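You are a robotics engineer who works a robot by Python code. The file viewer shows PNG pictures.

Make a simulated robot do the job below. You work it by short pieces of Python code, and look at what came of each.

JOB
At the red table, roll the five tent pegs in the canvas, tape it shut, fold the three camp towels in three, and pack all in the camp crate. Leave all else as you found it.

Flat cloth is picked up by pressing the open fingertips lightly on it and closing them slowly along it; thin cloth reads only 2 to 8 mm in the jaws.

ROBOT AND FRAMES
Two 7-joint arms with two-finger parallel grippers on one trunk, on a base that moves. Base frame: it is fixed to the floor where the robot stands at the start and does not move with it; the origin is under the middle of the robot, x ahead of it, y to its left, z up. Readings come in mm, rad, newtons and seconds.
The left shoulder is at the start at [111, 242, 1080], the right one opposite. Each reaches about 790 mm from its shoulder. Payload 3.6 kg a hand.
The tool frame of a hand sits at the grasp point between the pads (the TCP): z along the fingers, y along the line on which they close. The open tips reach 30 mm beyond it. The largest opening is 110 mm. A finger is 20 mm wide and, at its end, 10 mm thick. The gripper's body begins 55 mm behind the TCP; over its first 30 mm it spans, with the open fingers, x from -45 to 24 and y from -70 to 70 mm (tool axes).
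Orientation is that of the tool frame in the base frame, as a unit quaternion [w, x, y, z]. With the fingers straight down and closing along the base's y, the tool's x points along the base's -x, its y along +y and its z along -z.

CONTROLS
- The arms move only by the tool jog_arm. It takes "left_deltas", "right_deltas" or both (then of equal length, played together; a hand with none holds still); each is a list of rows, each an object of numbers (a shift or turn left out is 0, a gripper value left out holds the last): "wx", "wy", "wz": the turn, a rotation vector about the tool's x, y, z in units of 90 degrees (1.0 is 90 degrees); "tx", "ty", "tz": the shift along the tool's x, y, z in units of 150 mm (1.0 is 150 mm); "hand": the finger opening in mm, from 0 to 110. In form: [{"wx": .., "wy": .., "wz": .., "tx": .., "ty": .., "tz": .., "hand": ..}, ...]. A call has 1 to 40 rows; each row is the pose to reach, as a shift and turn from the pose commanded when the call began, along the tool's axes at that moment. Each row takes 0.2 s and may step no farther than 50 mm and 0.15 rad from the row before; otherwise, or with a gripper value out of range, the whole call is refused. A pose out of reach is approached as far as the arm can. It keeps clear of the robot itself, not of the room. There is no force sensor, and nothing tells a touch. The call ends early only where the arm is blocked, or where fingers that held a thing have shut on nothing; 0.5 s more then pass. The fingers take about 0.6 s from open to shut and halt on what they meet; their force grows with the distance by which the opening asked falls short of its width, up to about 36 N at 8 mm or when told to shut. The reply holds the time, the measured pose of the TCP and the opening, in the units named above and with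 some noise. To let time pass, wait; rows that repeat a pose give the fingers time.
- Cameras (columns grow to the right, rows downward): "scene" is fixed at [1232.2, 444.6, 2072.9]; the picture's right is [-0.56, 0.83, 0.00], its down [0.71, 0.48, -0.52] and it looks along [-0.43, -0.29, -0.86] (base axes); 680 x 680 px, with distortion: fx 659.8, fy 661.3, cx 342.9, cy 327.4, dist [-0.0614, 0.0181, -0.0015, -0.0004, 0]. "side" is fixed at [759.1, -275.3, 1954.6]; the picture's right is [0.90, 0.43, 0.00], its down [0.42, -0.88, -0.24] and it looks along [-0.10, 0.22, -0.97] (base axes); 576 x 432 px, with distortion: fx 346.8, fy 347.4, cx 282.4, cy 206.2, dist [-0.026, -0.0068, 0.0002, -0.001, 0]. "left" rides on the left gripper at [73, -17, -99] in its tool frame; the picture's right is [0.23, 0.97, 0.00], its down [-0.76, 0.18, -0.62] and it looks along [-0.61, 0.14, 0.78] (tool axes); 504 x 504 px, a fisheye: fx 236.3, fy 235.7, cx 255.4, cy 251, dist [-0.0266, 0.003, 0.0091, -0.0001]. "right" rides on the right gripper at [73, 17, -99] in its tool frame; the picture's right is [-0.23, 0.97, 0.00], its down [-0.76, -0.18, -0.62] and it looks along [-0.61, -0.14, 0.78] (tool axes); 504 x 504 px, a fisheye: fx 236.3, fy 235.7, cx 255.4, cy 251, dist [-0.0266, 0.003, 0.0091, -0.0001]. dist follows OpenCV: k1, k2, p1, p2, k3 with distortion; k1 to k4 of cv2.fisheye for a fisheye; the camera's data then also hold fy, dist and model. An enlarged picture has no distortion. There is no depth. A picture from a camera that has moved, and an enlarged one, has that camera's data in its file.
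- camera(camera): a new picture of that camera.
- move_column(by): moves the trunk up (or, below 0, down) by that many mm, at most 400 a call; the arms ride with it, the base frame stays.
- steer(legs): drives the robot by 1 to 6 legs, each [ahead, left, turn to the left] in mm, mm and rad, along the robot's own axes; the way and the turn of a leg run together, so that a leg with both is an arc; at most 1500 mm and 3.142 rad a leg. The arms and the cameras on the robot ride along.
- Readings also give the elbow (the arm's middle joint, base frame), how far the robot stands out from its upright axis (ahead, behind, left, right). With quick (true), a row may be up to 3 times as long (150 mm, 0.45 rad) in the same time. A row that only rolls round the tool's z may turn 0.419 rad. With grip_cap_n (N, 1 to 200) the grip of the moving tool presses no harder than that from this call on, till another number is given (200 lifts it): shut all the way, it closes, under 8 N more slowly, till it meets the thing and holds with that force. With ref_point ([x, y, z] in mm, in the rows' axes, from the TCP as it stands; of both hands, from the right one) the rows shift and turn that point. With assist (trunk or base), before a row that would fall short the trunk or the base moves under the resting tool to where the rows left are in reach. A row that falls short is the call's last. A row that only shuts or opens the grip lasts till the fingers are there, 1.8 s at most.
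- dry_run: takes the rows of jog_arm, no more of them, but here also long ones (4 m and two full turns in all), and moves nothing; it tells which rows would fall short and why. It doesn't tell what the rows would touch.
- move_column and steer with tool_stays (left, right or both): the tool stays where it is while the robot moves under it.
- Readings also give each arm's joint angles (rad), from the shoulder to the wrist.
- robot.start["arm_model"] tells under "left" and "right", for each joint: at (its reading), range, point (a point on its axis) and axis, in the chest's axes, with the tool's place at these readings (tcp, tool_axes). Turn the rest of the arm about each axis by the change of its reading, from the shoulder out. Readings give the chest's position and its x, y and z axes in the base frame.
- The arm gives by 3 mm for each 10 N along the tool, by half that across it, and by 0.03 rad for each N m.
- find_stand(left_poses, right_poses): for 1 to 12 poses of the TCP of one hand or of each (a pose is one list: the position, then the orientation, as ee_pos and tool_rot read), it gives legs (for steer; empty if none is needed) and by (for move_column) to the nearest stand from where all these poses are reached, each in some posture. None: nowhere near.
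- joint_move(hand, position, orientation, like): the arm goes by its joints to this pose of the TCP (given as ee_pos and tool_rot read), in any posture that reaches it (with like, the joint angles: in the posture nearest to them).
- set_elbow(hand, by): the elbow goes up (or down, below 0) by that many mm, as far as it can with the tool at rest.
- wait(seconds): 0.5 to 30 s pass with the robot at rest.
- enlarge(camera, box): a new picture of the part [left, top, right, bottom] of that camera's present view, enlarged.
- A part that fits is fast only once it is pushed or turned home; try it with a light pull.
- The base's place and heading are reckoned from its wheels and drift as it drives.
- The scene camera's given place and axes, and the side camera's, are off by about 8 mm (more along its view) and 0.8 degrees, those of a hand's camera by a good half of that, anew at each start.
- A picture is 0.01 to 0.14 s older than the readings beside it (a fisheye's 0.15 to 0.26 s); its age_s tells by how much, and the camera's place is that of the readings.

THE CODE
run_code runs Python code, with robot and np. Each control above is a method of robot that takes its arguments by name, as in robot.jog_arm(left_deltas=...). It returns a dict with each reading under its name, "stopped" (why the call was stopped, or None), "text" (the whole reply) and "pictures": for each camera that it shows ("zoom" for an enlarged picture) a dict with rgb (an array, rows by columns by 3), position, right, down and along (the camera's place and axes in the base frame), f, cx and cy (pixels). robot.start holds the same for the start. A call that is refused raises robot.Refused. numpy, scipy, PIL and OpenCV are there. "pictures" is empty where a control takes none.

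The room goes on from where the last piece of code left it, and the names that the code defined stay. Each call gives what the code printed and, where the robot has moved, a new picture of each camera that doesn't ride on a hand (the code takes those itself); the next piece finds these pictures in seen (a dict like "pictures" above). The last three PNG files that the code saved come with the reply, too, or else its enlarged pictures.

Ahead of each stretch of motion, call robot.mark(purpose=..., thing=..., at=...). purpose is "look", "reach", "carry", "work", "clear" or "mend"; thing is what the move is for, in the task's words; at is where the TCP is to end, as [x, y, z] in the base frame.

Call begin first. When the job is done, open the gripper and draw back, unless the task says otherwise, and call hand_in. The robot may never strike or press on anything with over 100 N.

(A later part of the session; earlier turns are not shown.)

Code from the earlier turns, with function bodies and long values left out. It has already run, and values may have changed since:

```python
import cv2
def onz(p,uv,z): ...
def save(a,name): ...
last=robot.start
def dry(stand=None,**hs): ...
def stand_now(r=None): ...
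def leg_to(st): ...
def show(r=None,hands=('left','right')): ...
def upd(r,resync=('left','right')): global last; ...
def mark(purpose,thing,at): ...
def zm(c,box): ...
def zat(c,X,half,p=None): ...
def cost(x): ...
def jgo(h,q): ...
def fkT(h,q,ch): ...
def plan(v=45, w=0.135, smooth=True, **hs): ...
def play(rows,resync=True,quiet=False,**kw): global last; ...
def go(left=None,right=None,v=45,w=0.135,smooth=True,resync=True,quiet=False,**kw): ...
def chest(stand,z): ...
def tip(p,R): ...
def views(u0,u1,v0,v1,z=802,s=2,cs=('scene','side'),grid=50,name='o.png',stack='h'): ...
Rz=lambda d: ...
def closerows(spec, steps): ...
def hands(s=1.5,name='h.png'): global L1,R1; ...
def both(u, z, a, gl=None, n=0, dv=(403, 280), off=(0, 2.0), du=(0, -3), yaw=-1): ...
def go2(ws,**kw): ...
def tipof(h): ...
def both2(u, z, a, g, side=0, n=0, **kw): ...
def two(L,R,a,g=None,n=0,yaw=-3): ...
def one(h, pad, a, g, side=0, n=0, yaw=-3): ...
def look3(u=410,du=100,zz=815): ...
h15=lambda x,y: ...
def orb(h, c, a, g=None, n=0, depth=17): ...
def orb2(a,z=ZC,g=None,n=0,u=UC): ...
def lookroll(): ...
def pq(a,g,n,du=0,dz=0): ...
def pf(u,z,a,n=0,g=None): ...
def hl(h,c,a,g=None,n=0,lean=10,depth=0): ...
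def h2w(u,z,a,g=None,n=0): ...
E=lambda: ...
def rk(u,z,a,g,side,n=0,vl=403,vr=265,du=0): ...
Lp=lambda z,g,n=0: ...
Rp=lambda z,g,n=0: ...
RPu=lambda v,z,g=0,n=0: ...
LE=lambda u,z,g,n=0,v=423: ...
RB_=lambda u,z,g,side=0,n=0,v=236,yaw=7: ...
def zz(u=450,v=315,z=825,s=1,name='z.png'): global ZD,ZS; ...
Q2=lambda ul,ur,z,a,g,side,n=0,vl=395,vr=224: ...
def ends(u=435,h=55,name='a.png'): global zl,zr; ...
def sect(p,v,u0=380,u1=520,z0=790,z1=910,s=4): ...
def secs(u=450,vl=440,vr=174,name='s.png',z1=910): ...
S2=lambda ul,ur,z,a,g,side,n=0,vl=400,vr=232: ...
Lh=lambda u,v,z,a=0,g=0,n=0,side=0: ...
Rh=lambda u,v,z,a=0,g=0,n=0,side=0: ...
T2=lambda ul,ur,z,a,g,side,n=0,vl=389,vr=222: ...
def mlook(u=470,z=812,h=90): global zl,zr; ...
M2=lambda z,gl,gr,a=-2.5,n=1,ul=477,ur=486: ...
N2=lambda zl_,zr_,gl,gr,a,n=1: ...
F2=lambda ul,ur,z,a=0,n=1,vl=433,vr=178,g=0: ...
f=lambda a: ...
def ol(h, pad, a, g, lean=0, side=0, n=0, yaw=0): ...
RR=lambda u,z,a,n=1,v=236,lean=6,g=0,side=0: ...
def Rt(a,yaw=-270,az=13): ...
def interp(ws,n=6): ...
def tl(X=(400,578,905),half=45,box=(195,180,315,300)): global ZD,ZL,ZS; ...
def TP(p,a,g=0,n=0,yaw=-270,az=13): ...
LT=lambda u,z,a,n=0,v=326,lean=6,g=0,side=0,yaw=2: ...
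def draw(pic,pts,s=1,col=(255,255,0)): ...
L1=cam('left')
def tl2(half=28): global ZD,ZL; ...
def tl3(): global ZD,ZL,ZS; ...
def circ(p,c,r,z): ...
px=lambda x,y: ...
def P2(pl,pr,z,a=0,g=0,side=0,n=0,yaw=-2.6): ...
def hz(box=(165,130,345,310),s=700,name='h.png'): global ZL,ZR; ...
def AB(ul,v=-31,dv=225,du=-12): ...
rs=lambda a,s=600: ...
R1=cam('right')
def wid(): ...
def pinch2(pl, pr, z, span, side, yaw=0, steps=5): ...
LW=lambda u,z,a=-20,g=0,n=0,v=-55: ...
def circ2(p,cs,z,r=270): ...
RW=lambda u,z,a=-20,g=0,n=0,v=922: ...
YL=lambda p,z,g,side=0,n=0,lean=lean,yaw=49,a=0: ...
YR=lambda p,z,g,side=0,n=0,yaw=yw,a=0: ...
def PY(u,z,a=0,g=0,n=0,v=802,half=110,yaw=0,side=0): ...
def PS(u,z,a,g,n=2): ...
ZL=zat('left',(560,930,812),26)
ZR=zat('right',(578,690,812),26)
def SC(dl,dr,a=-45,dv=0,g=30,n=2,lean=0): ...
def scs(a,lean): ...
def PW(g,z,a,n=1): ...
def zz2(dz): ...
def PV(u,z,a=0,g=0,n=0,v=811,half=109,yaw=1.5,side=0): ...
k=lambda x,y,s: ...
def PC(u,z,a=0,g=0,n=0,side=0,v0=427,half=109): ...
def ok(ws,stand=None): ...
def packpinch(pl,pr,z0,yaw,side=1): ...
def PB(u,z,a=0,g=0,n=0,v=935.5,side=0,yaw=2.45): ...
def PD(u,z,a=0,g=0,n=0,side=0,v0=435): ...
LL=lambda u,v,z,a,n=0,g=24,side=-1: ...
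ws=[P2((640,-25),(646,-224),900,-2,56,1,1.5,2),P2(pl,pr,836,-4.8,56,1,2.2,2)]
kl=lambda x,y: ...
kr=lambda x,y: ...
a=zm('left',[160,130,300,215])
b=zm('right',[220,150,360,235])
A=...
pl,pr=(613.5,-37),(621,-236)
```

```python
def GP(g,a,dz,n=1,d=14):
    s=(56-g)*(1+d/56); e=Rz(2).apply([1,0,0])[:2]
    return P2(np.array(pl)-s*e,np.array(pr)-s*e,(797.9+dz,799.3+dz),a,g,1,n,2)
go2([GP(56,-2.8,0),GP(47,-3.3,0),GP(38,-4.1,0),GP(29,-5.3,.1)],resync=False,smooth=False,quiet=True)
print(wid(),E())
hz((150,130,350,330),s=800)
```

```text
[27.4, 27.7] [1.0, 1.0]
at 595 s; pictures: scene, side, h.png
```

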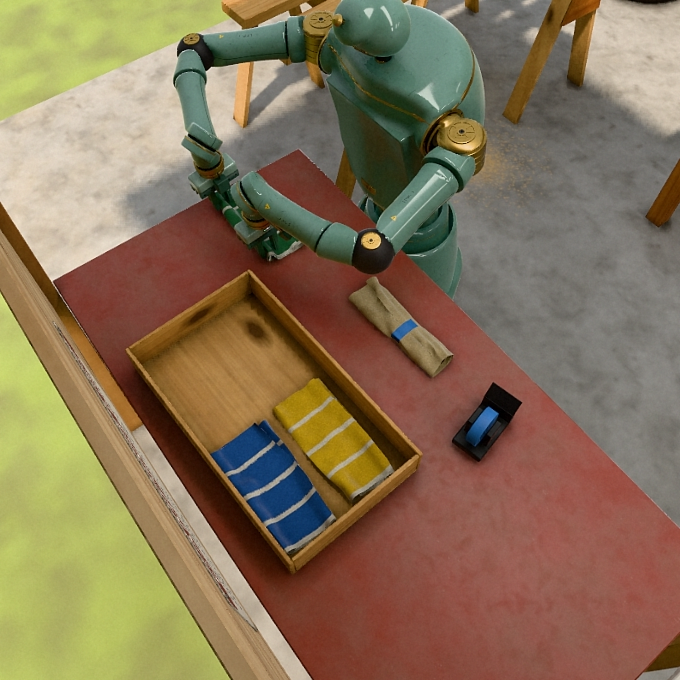

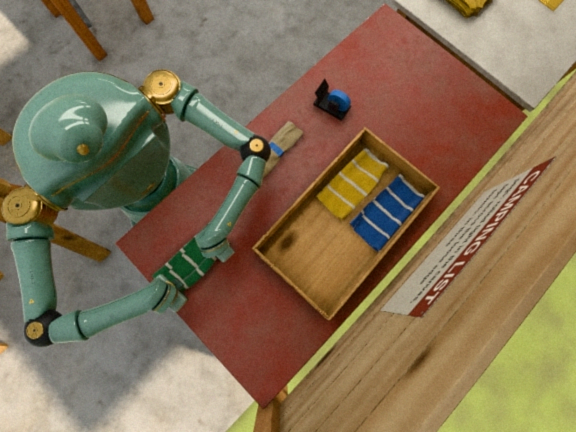

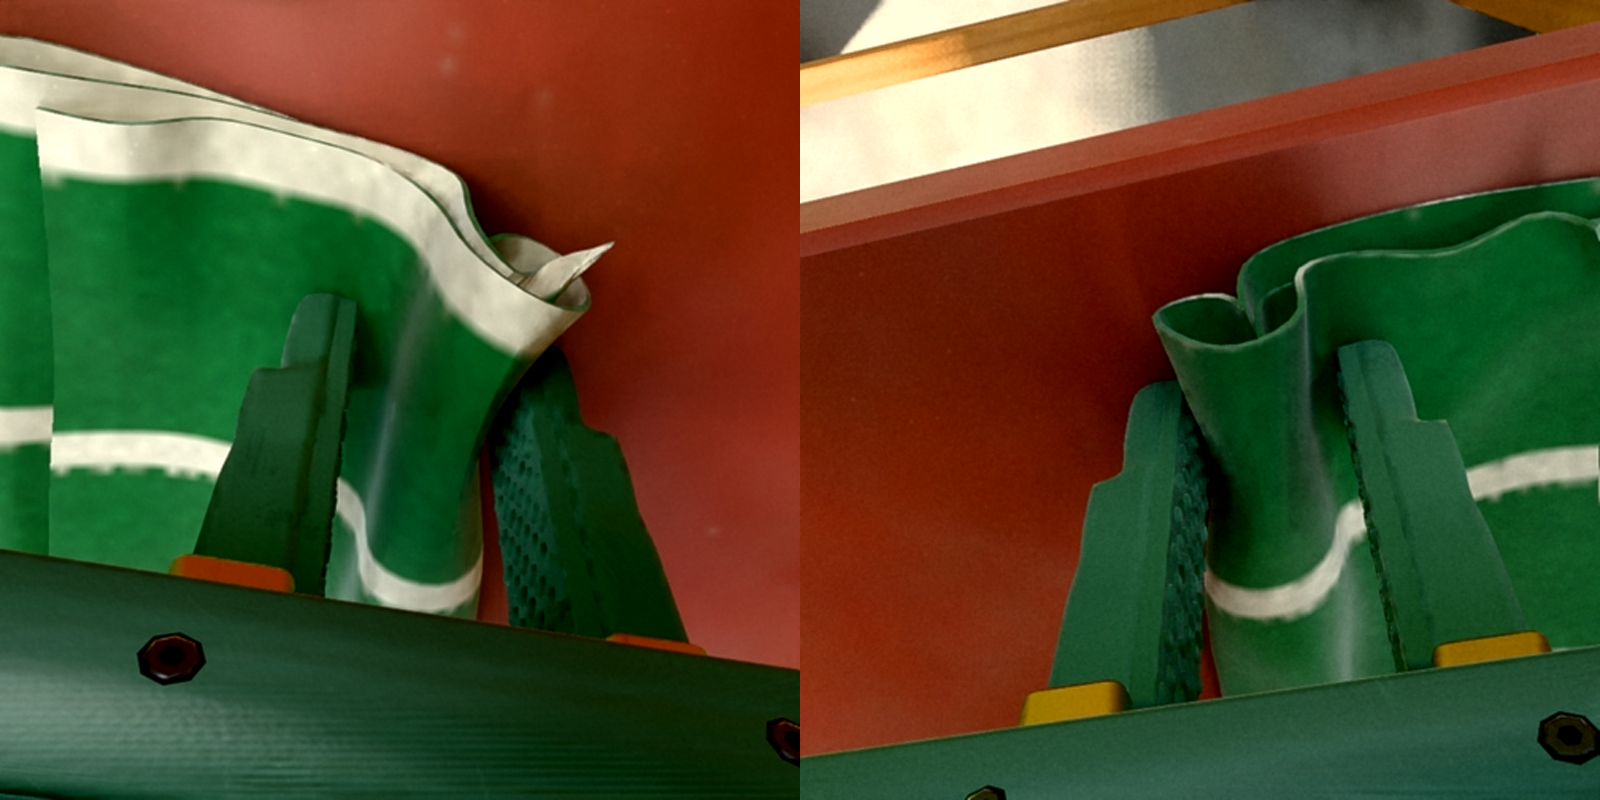

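```python
go2([GP(20,-7,.6),GP(10,-8,2),GP(0,-6,3.3,2)],resync=False,smooth=False,quiet=True)
print(wid(),E())
cl=(np.array(pl)+np.array(pr))/2-70*Rz(2).apply([1,0,0])[:2]; print(cl, np.linalg.norm(np.array(pl)-pr)/2)
def PG(u,z,a=0,g=0,n=0,v=float(cl[1]),side=0,yaw=2.1): return PY(u,z,a,g,n,v,99.6,yaw,side)
assert min(wid())>1.0
mark('carry','green camp towel',(868,170,850))
go2([PG(546,815,-5,n=1.5),PG(540,850,-2,n=1.5)],resync=False)
print(wid())
hz((160,130,340,310),s=800)
```

```text
[4.6, 5.3] [0.4, 0.7]
[ 547.3 -138.9] 99.57064075318587
left t=598.1 [537.3 -39.1 879.7] err [-0.1  0.3 -0.3] z [-0.04, 0.0, -1.0] x [-0.03, 1.0, 0.0] w 4.6 q [1.81, 0.34, -1.51, 1.8, 2.25, -2.0, 0.56]
right t=598.1 [ 545.1 -238.2  883.3] err [ 0.4  0.2 -0.2] z [-0.04, 0.0, -1.0] x [0.04, -1.0, -0.0] w 5.3 q [1.91, 0.73, -1.61, 1.99, 2.26, -1.9, 0.29]
[4.6, 5.3]
at 598 s; pictures: scene, side, h.png
```

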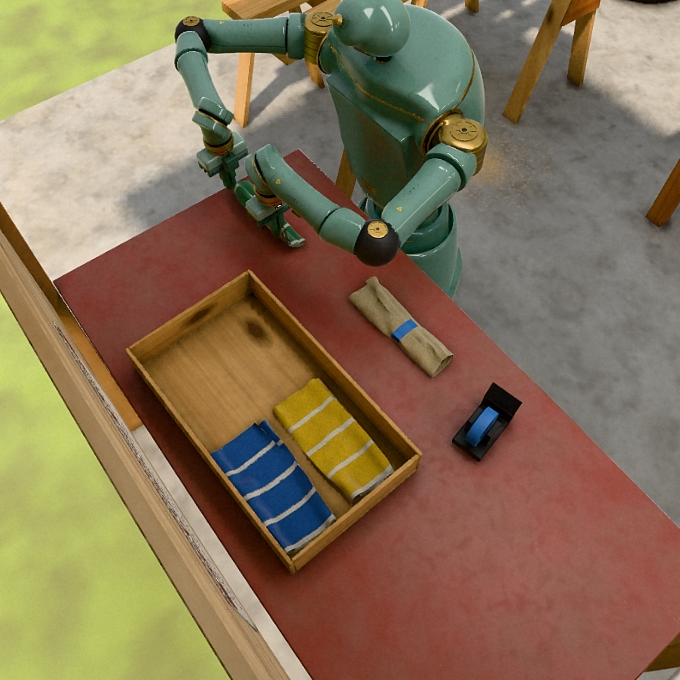

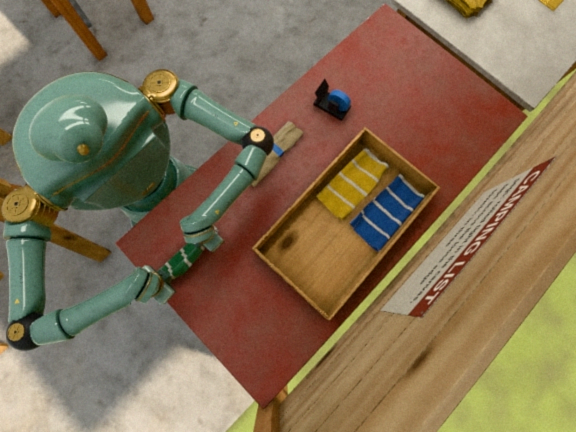

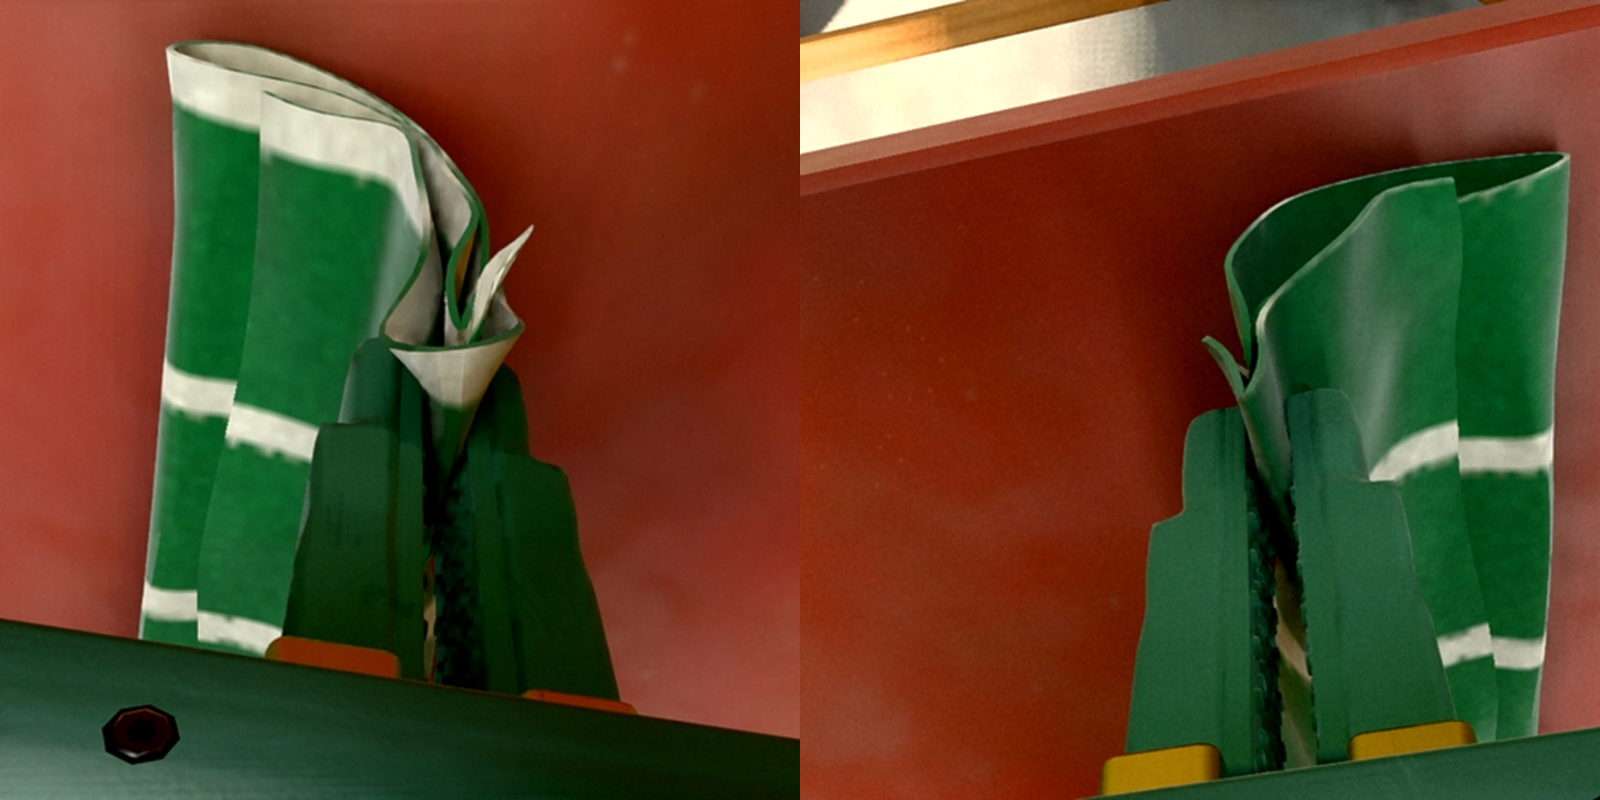

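```python
ws=[PG(544,905,0,n=1.6),PG(580,975,3,v=-128,n=2.2),PG(670,1000,9,v=-98,n=2.6),PG(752,1000,14,v=-72,n=2.6,yaw=1.5)]
assert ok(ws)
go2(ws,resync=False)
print(wid())
upd(robot.steer(legs=[leg_to((82,128,2.4))]))
print(stand_now(), last.get('stopped')); show(); print(wid())
Z=zm('left',[130,90,390,350]); Z2=zm('right',[130,90,390,350])
save(np.hstack([cv2.resize(f(Z['rgb']),(900,900),interpolation=cv2.INTER_CUBIC),cv2.resize(f(Z2['rgb']),(900,900),interpolation=cv2.INTER_CUBIC)]),'h.png')
```

```text
left t=600.8 [ 742.4   27.4 1028.7] err [ 0.2  0.  -0.4] z [0.24, 0.01, -0.97] x [-0.02, 1.0, 0.0] w 4.6 q [2.0, 0.18, -1.29, 0.97, 2.09, -2.16, -0.07]
right t=600.8 [ 746.9 -172.  1032.7] err [-0.5 -0.2  0.1] z [0.24, 0.01, -0.97] x [0.02, -1.0, -0.0] w 5.3 q [2.08, 0.21, -1.46, 0.96, 2.18, -2.04, -0.13]
[4.6, 5.3]
[ 81.6 126.1   2.1] None
left t=603.0 [ 762.1  250.1 1028.9] err [0. 0. 0.] z [0.24, 0.01, -0.97] x [-0.04, 1.0, 0.0] w 4.6 q [2.0, 0.18, -1.28, 0.96, 2.09, -2.16, -0.07]
right t=603.0 [ 769.2   50.6 1032.1] err [0. 0. 0.] z [0.24, 0.01, -0.97] x [0.04, -1.0, -0.0] w 5.3 q [2.08, 0.21, -1.46, 0.96, 2.18, -2.04, -0.13]
[4.6, 5.3]
at 603 s; pictures: scene, side, h.png
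```

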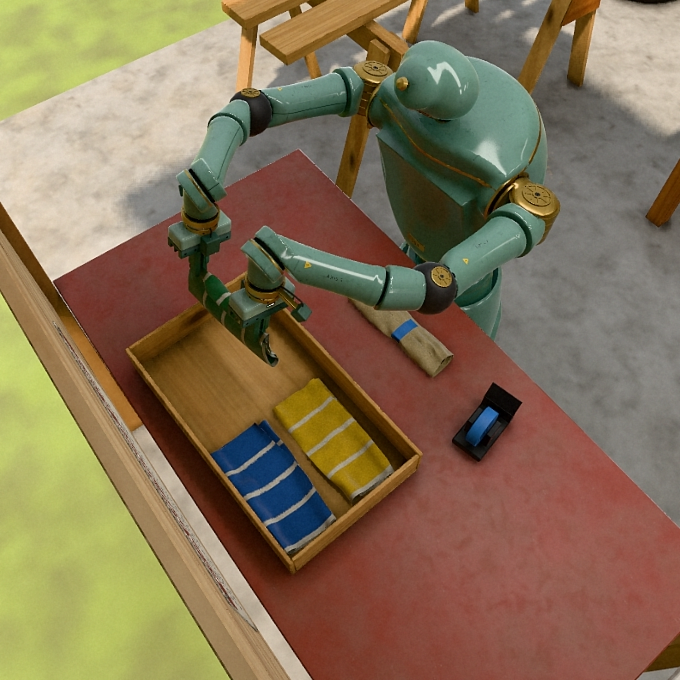

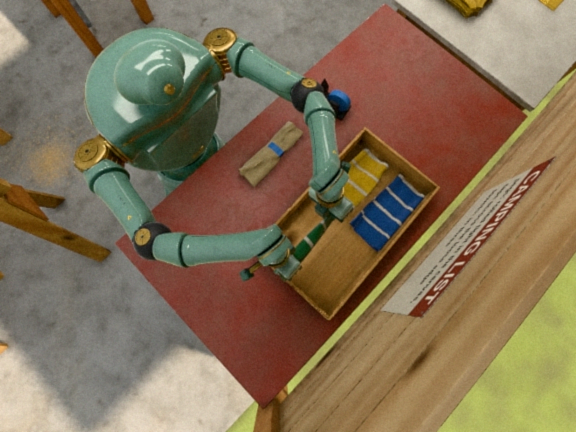

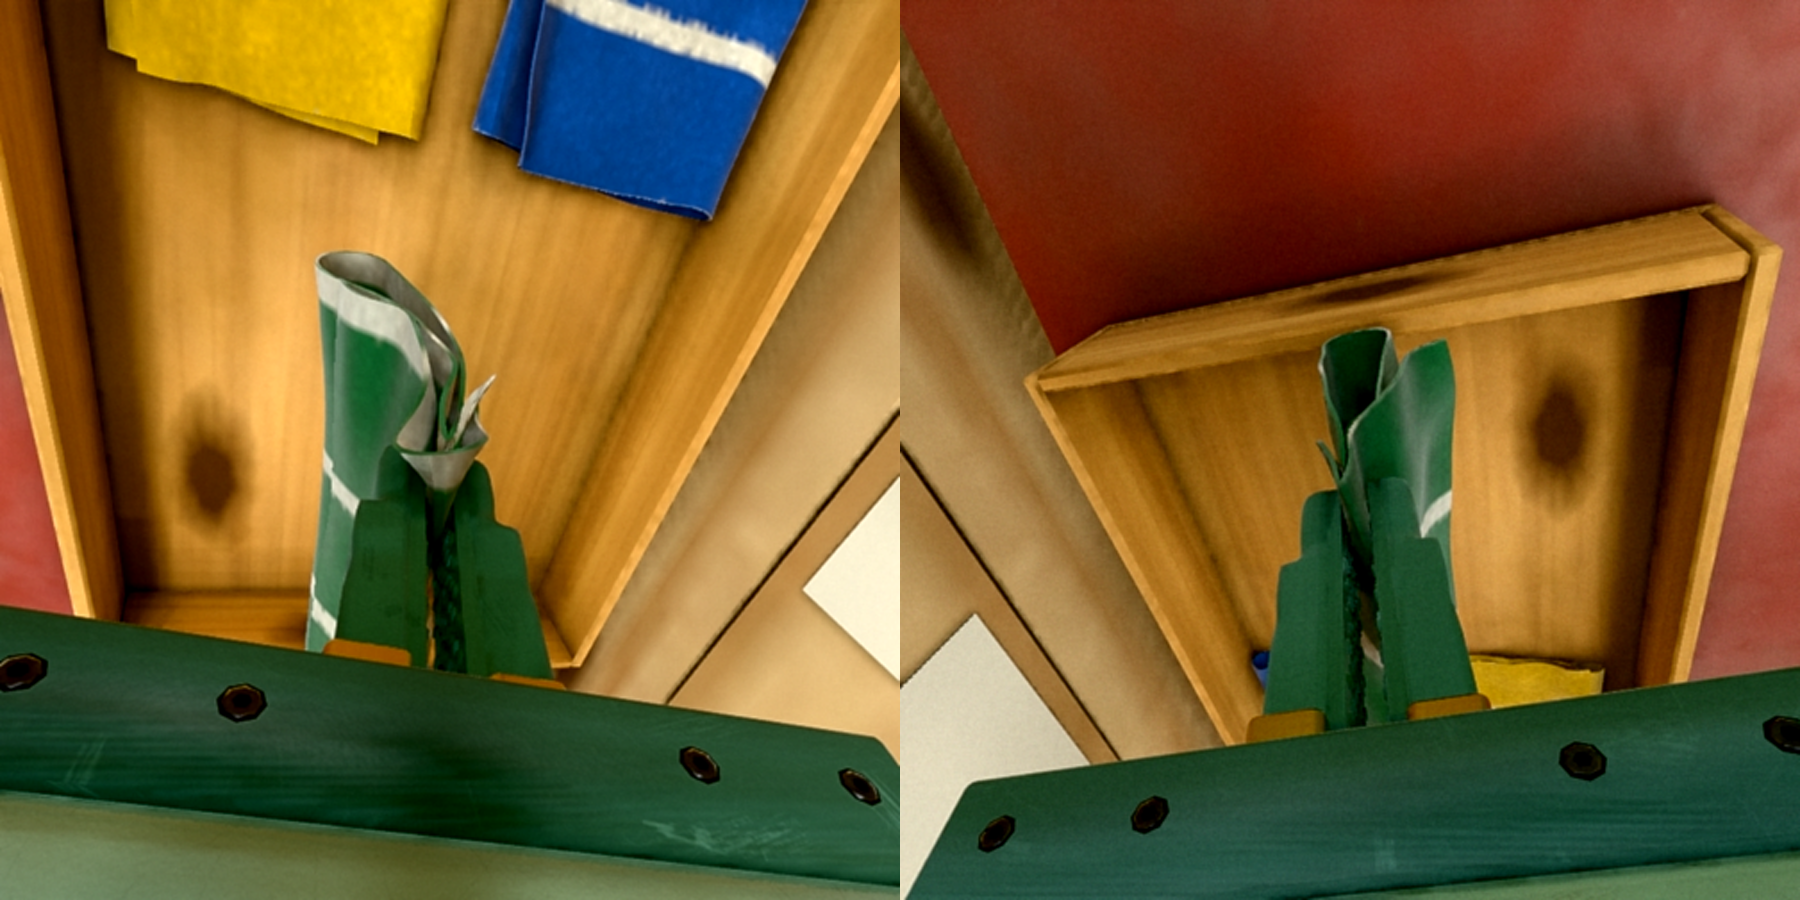

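```python
kl=lambda x,y:k(x,y,900); kr=lambda x,y:k(x-900,y,900)
print('R rim: nr_in',onz(Z2,kr(1745,279),885).round(0),'fr_in',onz(Z2,kr(1044,390),885).round(0),'near',onz(Z2,kr(1673,680),885).round(0))
print('L rim: fr_in',onz(Z,kl(574,662),885).round(0),'near',onz(Z,kl(92,612),885).round(0),onz(Z,kl(0,190),885).round(0))
print('L floor: nr',onz(Z,kl(124,592),810).round(0))
print('yellow end',[onz(Z,kl(*p),814).round(0) for p in [(108,48),(138,72),(377,143),(418,139)]])
print('blue end',[onz(Z,kl(*p),816).round(0) for p in [(474,130),(520,165),(710,218)]])
print('green bottom',[onz(Z,kl(*p),928).round(0) for p in [(317,262),(350,252),(385,262)]],[onz(Z2,kr(*p),920).round(0) for p in [(1388,330),(1322,350),(1447,341)]])
def PE(u,z,a=0,g=0,n=0,side=0,v0=170): return PY(u,z,a,g,n,v0+(u-800)*0.042,99.6,2.4,side)
ws=[PE(795,950,15),PE(803,900,16,n=1.6),PE(822,877,19,n=1.3),PE(848,851,23,n=1.6),PE(868,830,26,n=1.4),PE(876,821,27,n=1.1),PE(874,821,31,50,1,-1)]
print(dry(left=[w[0] for w in ws],right=[w[1] for w in ws])['text'][:400])
```

```text
R rim: nr_in [664.  38. 885.] fr_in [964.  47. 885.] near [654. 240. 885.]
L rim: fr_in [961.  59. 885.] near [664.  95. 885.] [652. 271. 885.]
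L floor: nr [666.  43. 810.]
yellow end [array([674., 312., 814.]), array([683., 307., 814.]), array([776., 309., 814.]), array([793., 315., 814.])]
blue end [array([816., 324., 816.]), array([842., 318., 816.]), array([952., 322., 816.])]
green bottom [array([744., 281., 928.]), array([753., 285., 928.]), array([764., 285., 928.])] [array([779.,  29., 920.]), array([804.,  33., 920.]), array([760.,  35., 920.])]
every row is in reach
at 603 s; pictures: scene, side
```

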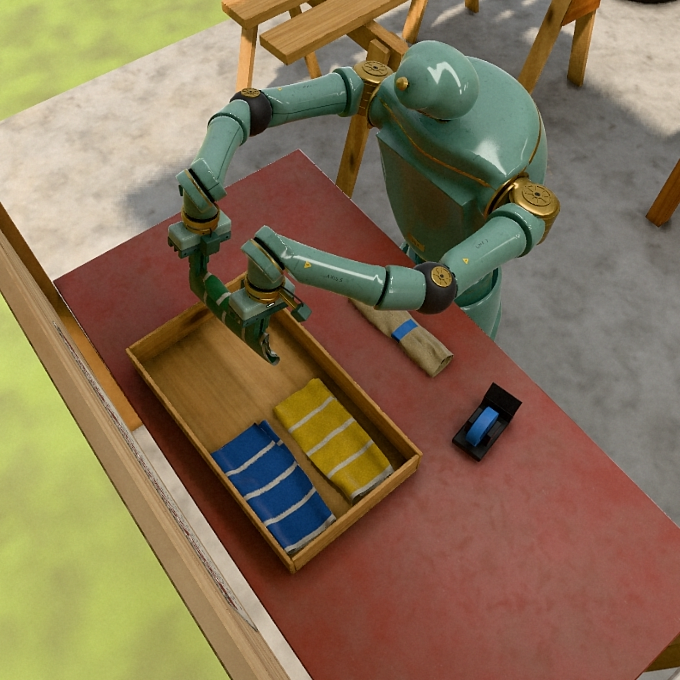

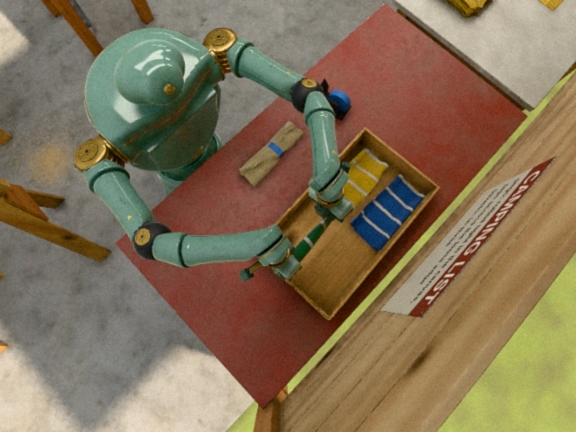

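```python
def PE(u,z,a=0,g=0,n=0,side=0,v0=172): return PY(u,z,a,g,n,v0+(u-800)*0.042,99.6,2.4,side)
ws=[PE(797,972,15,n=1.4),PE(804,930,15,n=1.2),PE(808,897,16,n=1.2),PE(826,875,19,n=1.3),PE(850,851,23,n=1.6),PE(870,830,26,n=1.4),PE(878,821,27,n=1.1)]
assert ok(ws+[PE(876,821,33,50,1,-1)])
go2(ws,resync=False)
print(wid(),E())
hz((130,100,380,350)); views(640,1000,-10,370,z=816,s=2.2,grid=50)
```

```text
left t=606.7 [859.8 275.1 847.8] err [-0.4  0.9  0.1] z [0.45, 0.02, -0.89] x [-0.04, 1.0, 0.0] w 4.6 q [1.69, 0.05, -1.29, 0.57, 1.42, -1.39, -0.64]
right t=606.7 [868.   74.8 851.3] err [-0.5 -0.3  0.1] z [0.46, 0.02, -0.89] x [0.04, -1.0, -0.0] w 5.3 q [1.76, -0.1, -1.47, 0.35, 1.57, -1.3, -0.7]
[4.6, 5.3] [0.1, 0.1]
at 607 s; pictures: scene, side, h.png, o.png
```

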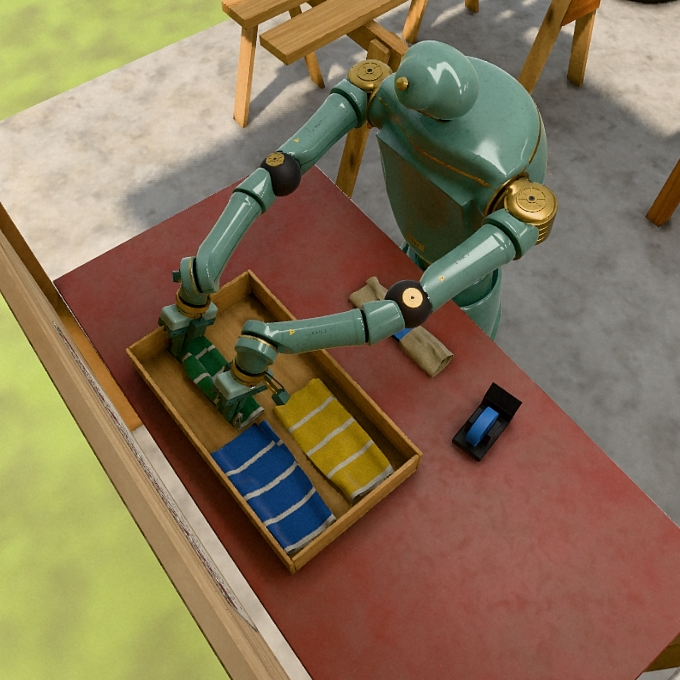

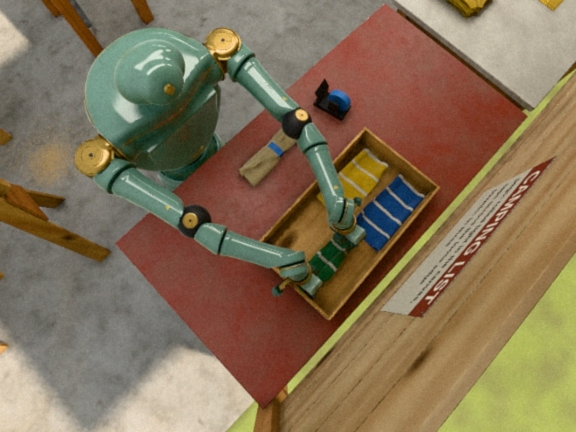

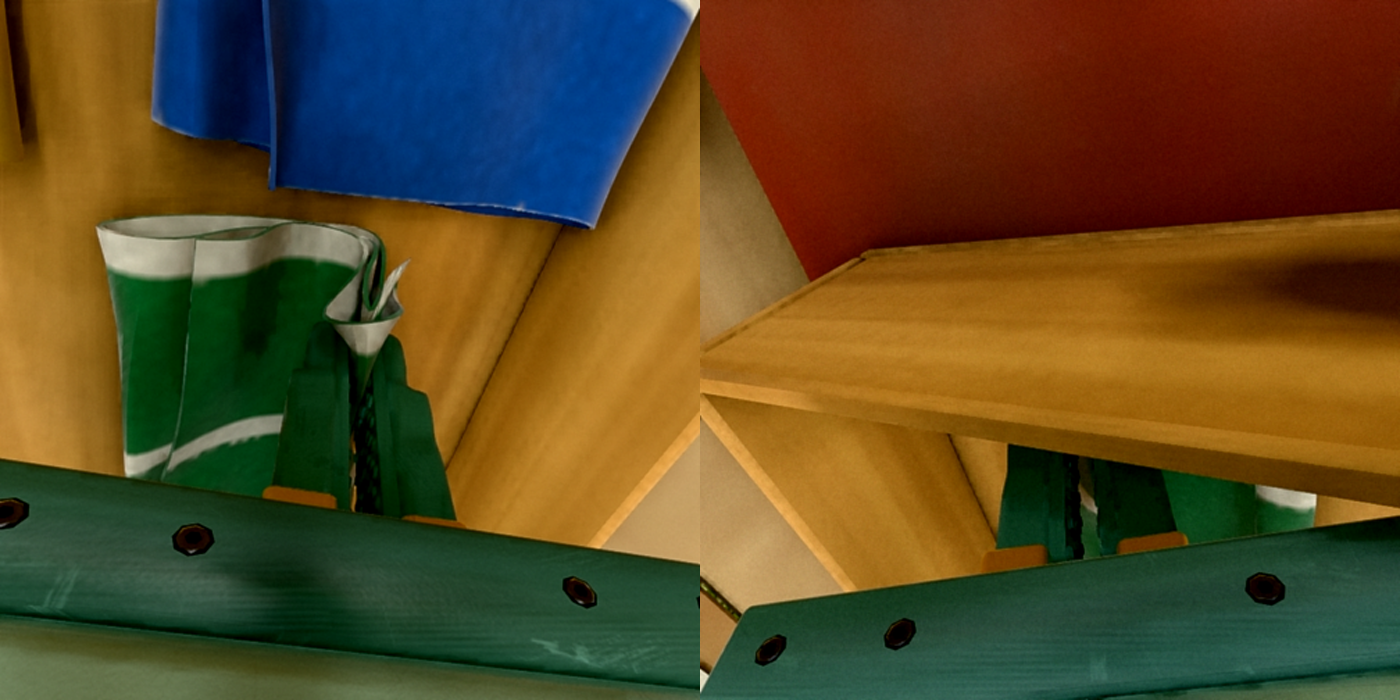

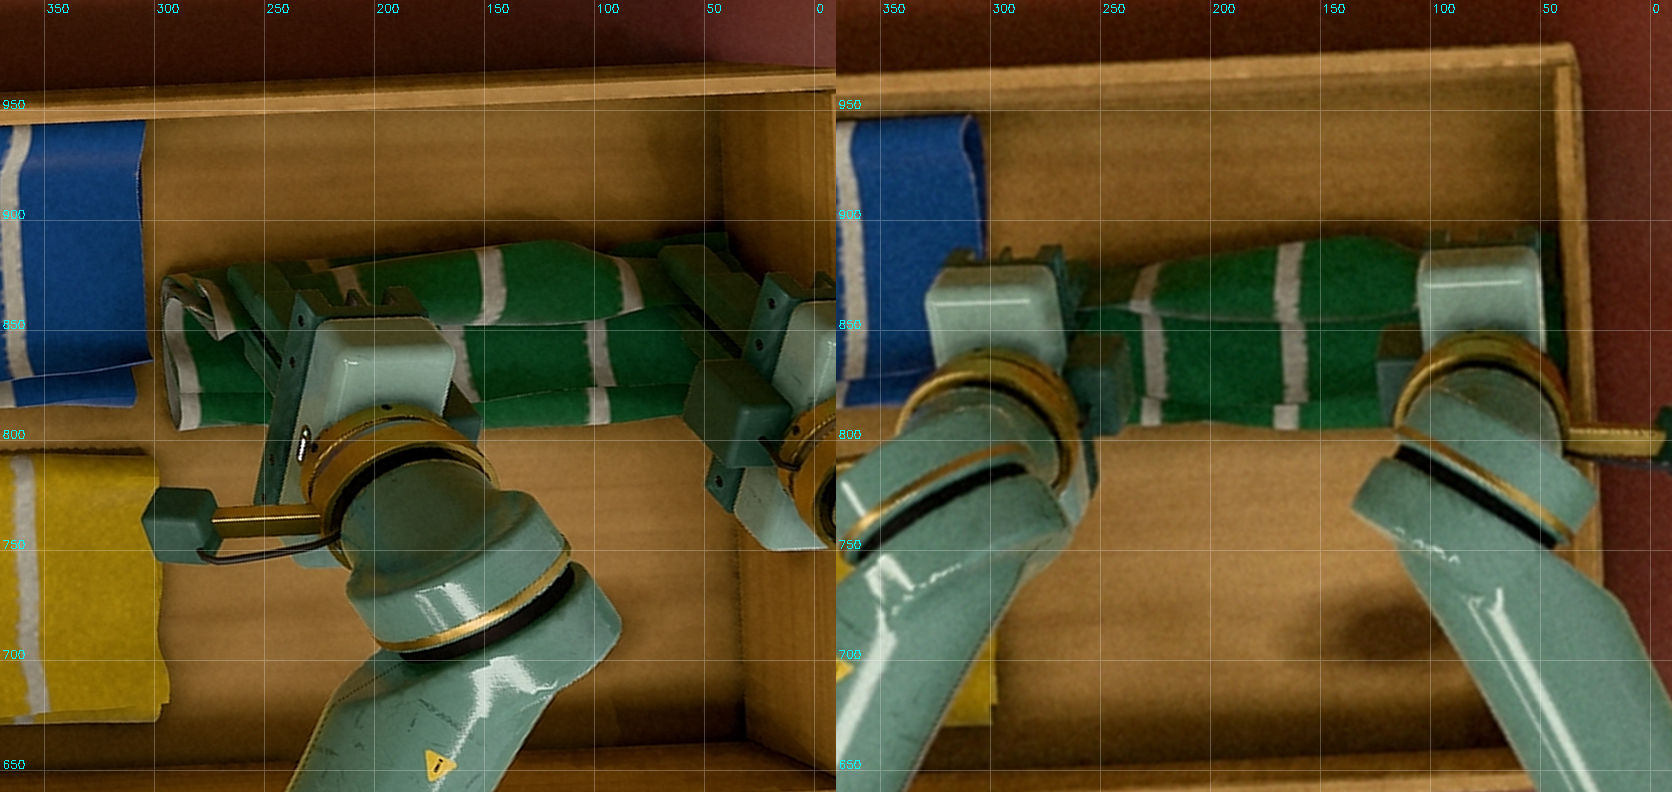

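```python
mark('clear','green camp towel',(880,175,900))
ws=[PE(878,822,29,20,1,-1,v0=174),PE(877,823,33,48,1.3,-1,v0=174)]
assert ok(ws)
go2(ws,resync=False)
print(wid(),E())
hz((130,100,380,350)); views(740,1000,-10,370,z=816,s=2.4,grid=50)
```

```text
left t=608.5 [876.4 278.  861.4] err [-0.2  1.1  0.2] z [0.54, 0.02, -0.84] x [-0.04, 1.0, -0.0] w 47.5 q [1.7, 0.07, -1.3, 0.59, 1.34, -1.29, -0.64]
right t=608.5 [884.7  78.  864.9] err [-0.2  0.1  0.2] z [0.54, 0.03, -0.84] x [0.04, -1.0, -0.0] w 48.2 q [1.77, -0.11, -1.49, 0.34, 1.51, -1.19, -0.71]
[47.5, 48.2] [0.2, 0.2]
at 608 s; pictures: scene, side, h.png, o.png
```

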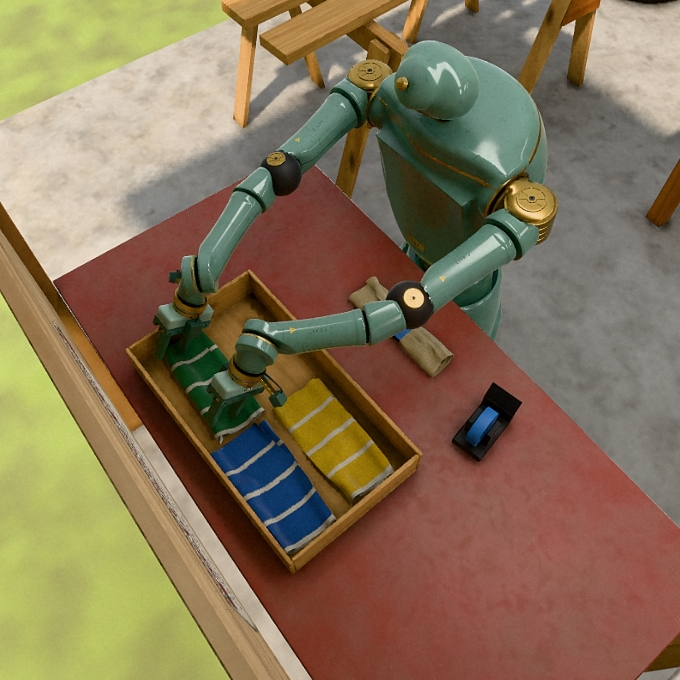

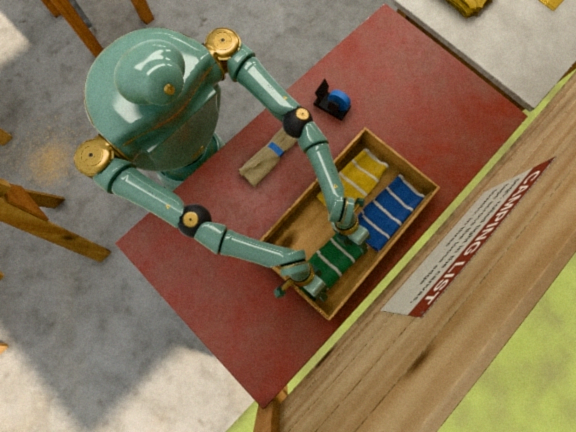

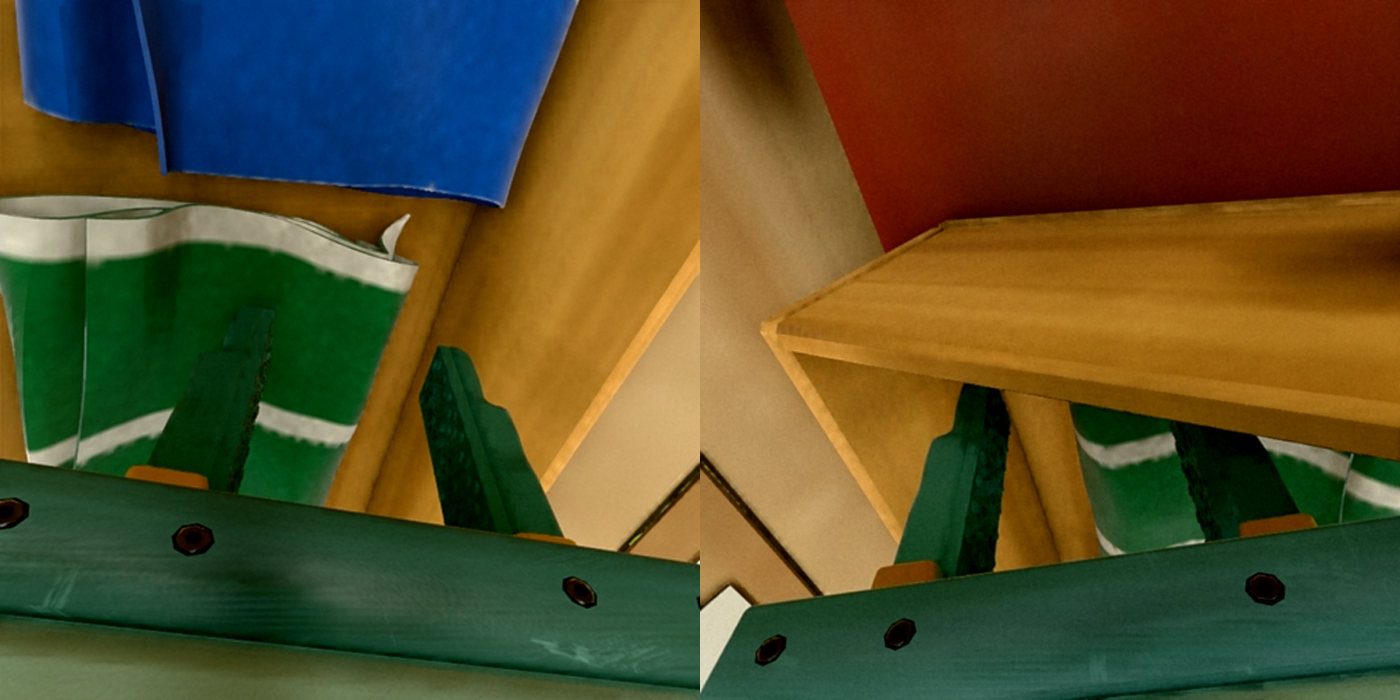

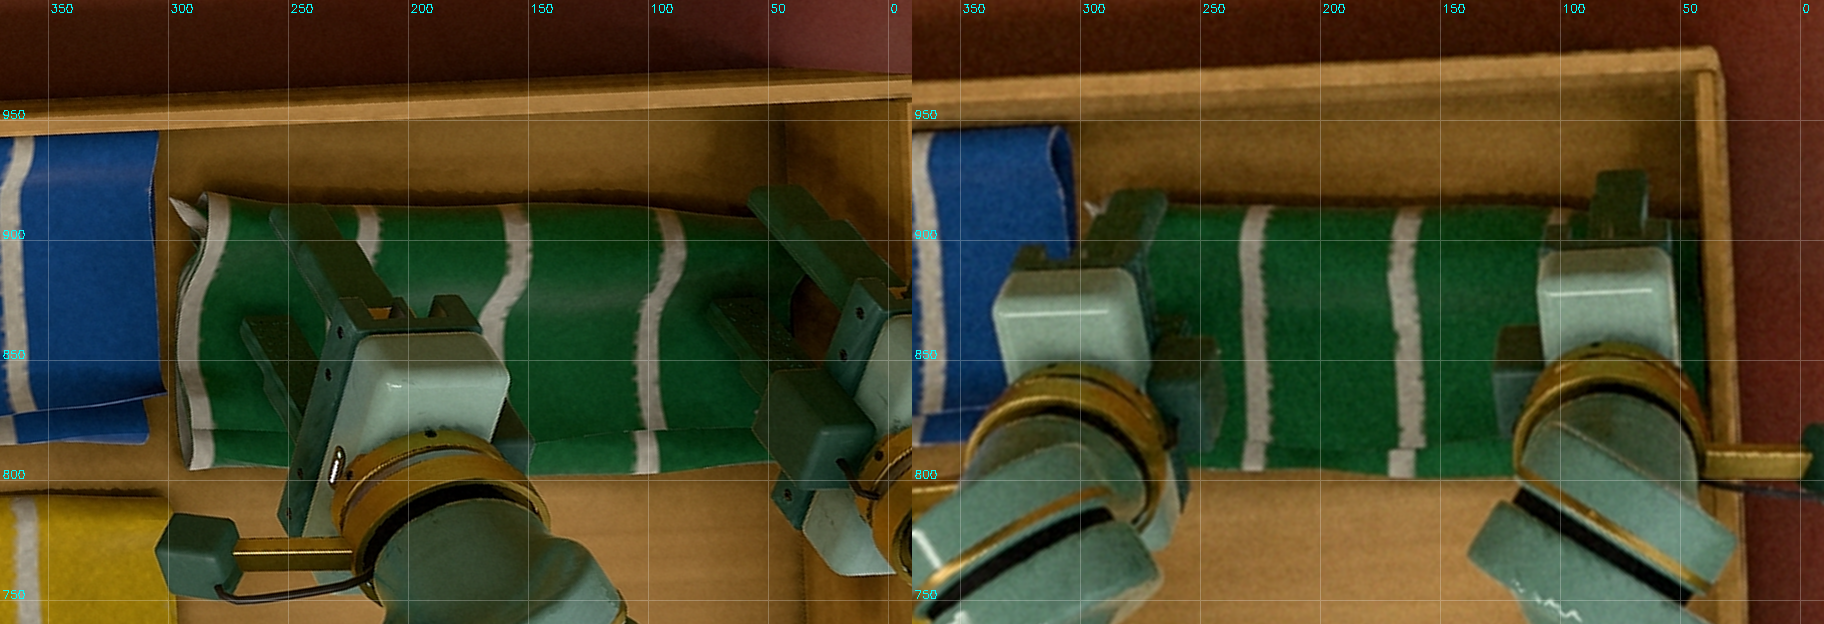

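```python
ws=[PE(872,862,32,48,2,-1,v0=175)]
assert ok(ws)
go2(ws,resync=False)
hz((130,100,380,350)); views(740,1000,-10,370,z=816,s=2.4,grid=50)
```

```text
left t=609.7 [872.  279.  900.7] err [-0.3  1.3  0.5] z [0.53, 0.02, -0.85] x [-0.04, 1.0, -0.0] w 47.5 q [1.75, 0.09, -1.26, 0.65, 1.39, -1.41, -0.6]
right t=609.7 [880.5  78.8 903.6] err [-0.1  0.1 -0.1] z [0.53, 0.02, -0.85] x [0.04, -1.0, -0.0] w 48.2 q [1.82, -0.07, -1.46, 0.43, 1.54, -1.31, -0.65]
at 610 s; pictures: scene, side, h.png, o.png
```

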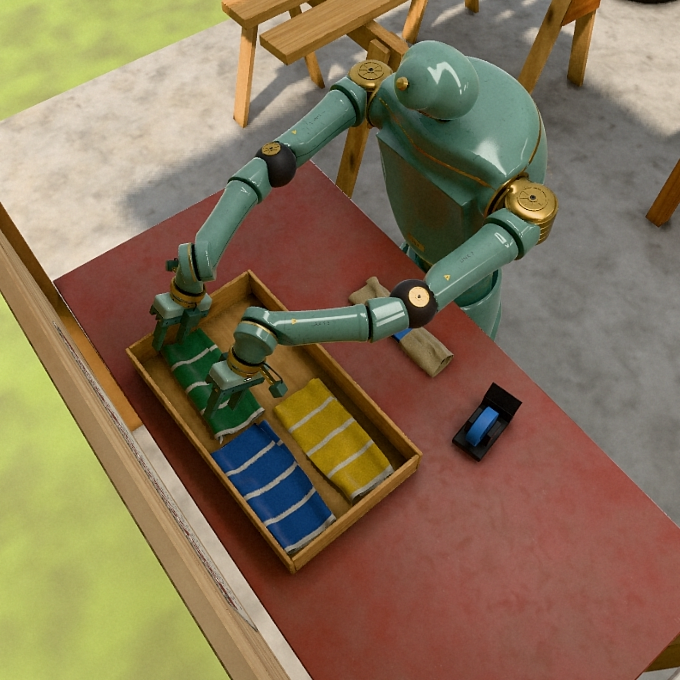

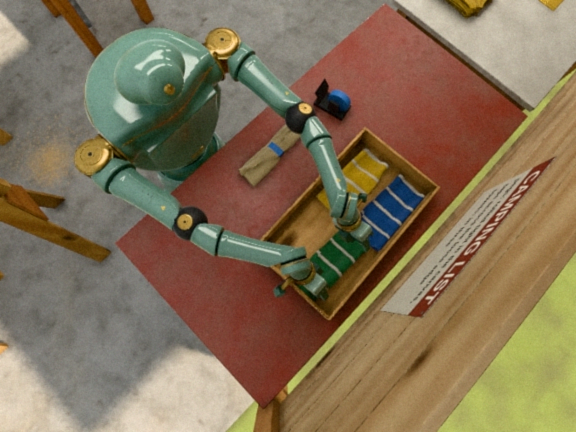

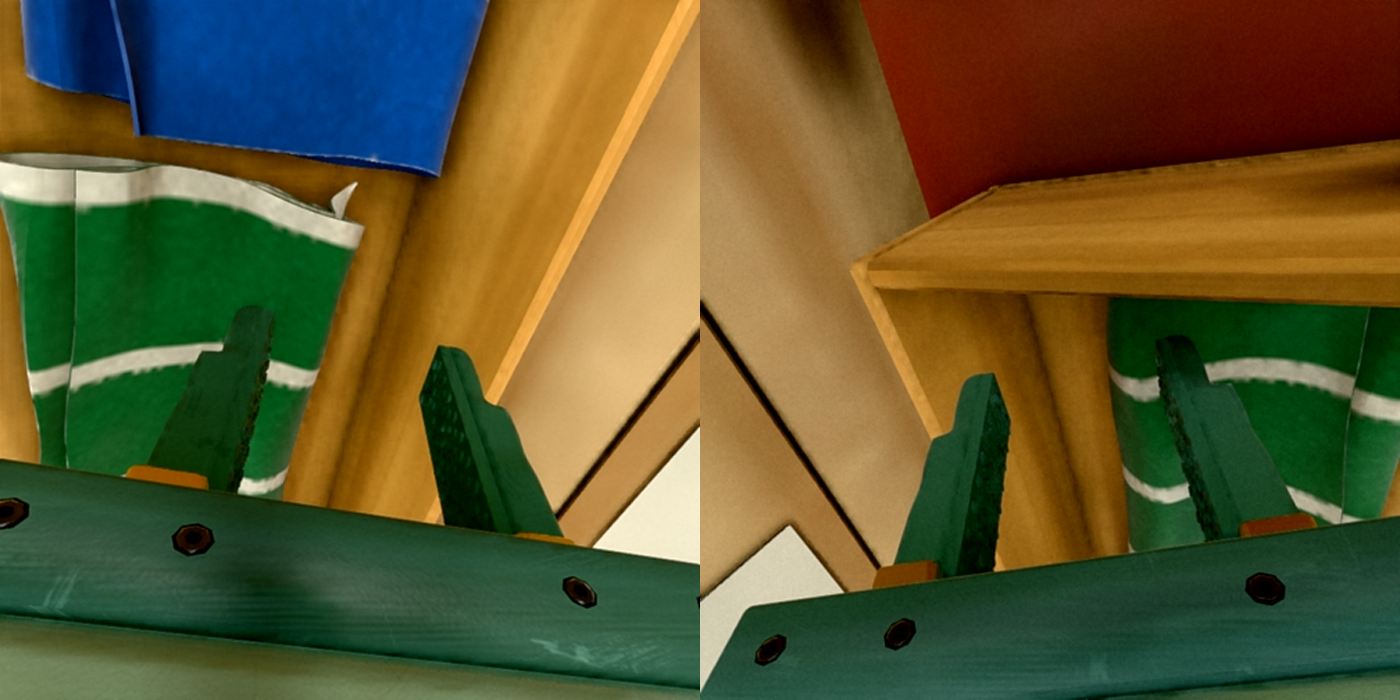

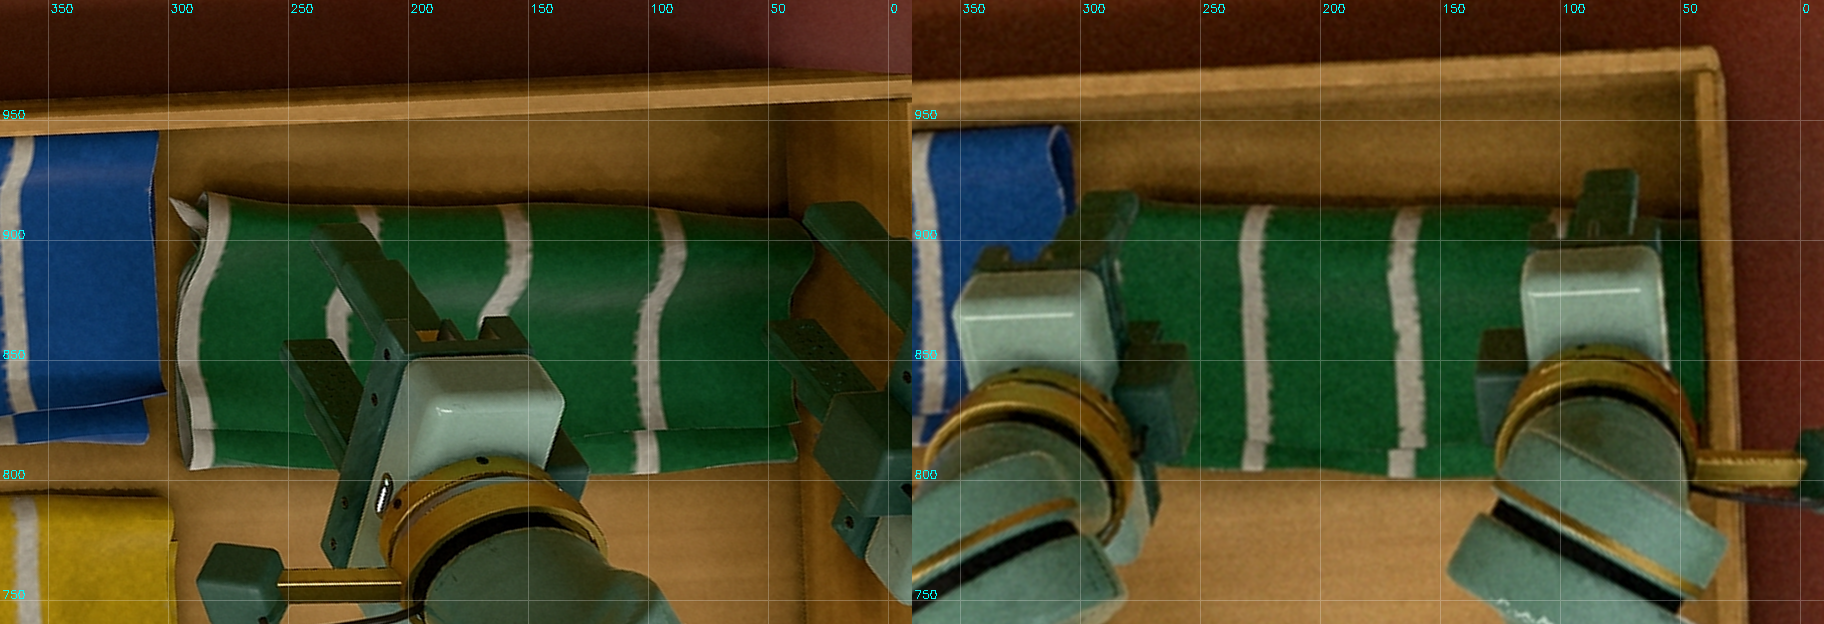

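```python
a=zat('scene',(890,255,820),32); b=zat('scene',(890,90,820),32)
save(np.hstack([cv2.resize(f(x['rgb']),(950,950),interpolation=cv2.INTER_CUBIC) for x in (a,b)]),'a.png')
c=zm('left',[200,140,300,240]); d=zm('right',[230,190,330,290])
save(np.hstack([cv2.resize(f(x['rgb']),(900,900),interpolation=cv2.INTER_CUBIC) for x in (c,d)]),'b.png')
print(a['position'])
```

```text
[1017.5  824.9 2069.7]
at 610 s; pictures: a.png, b.png
```

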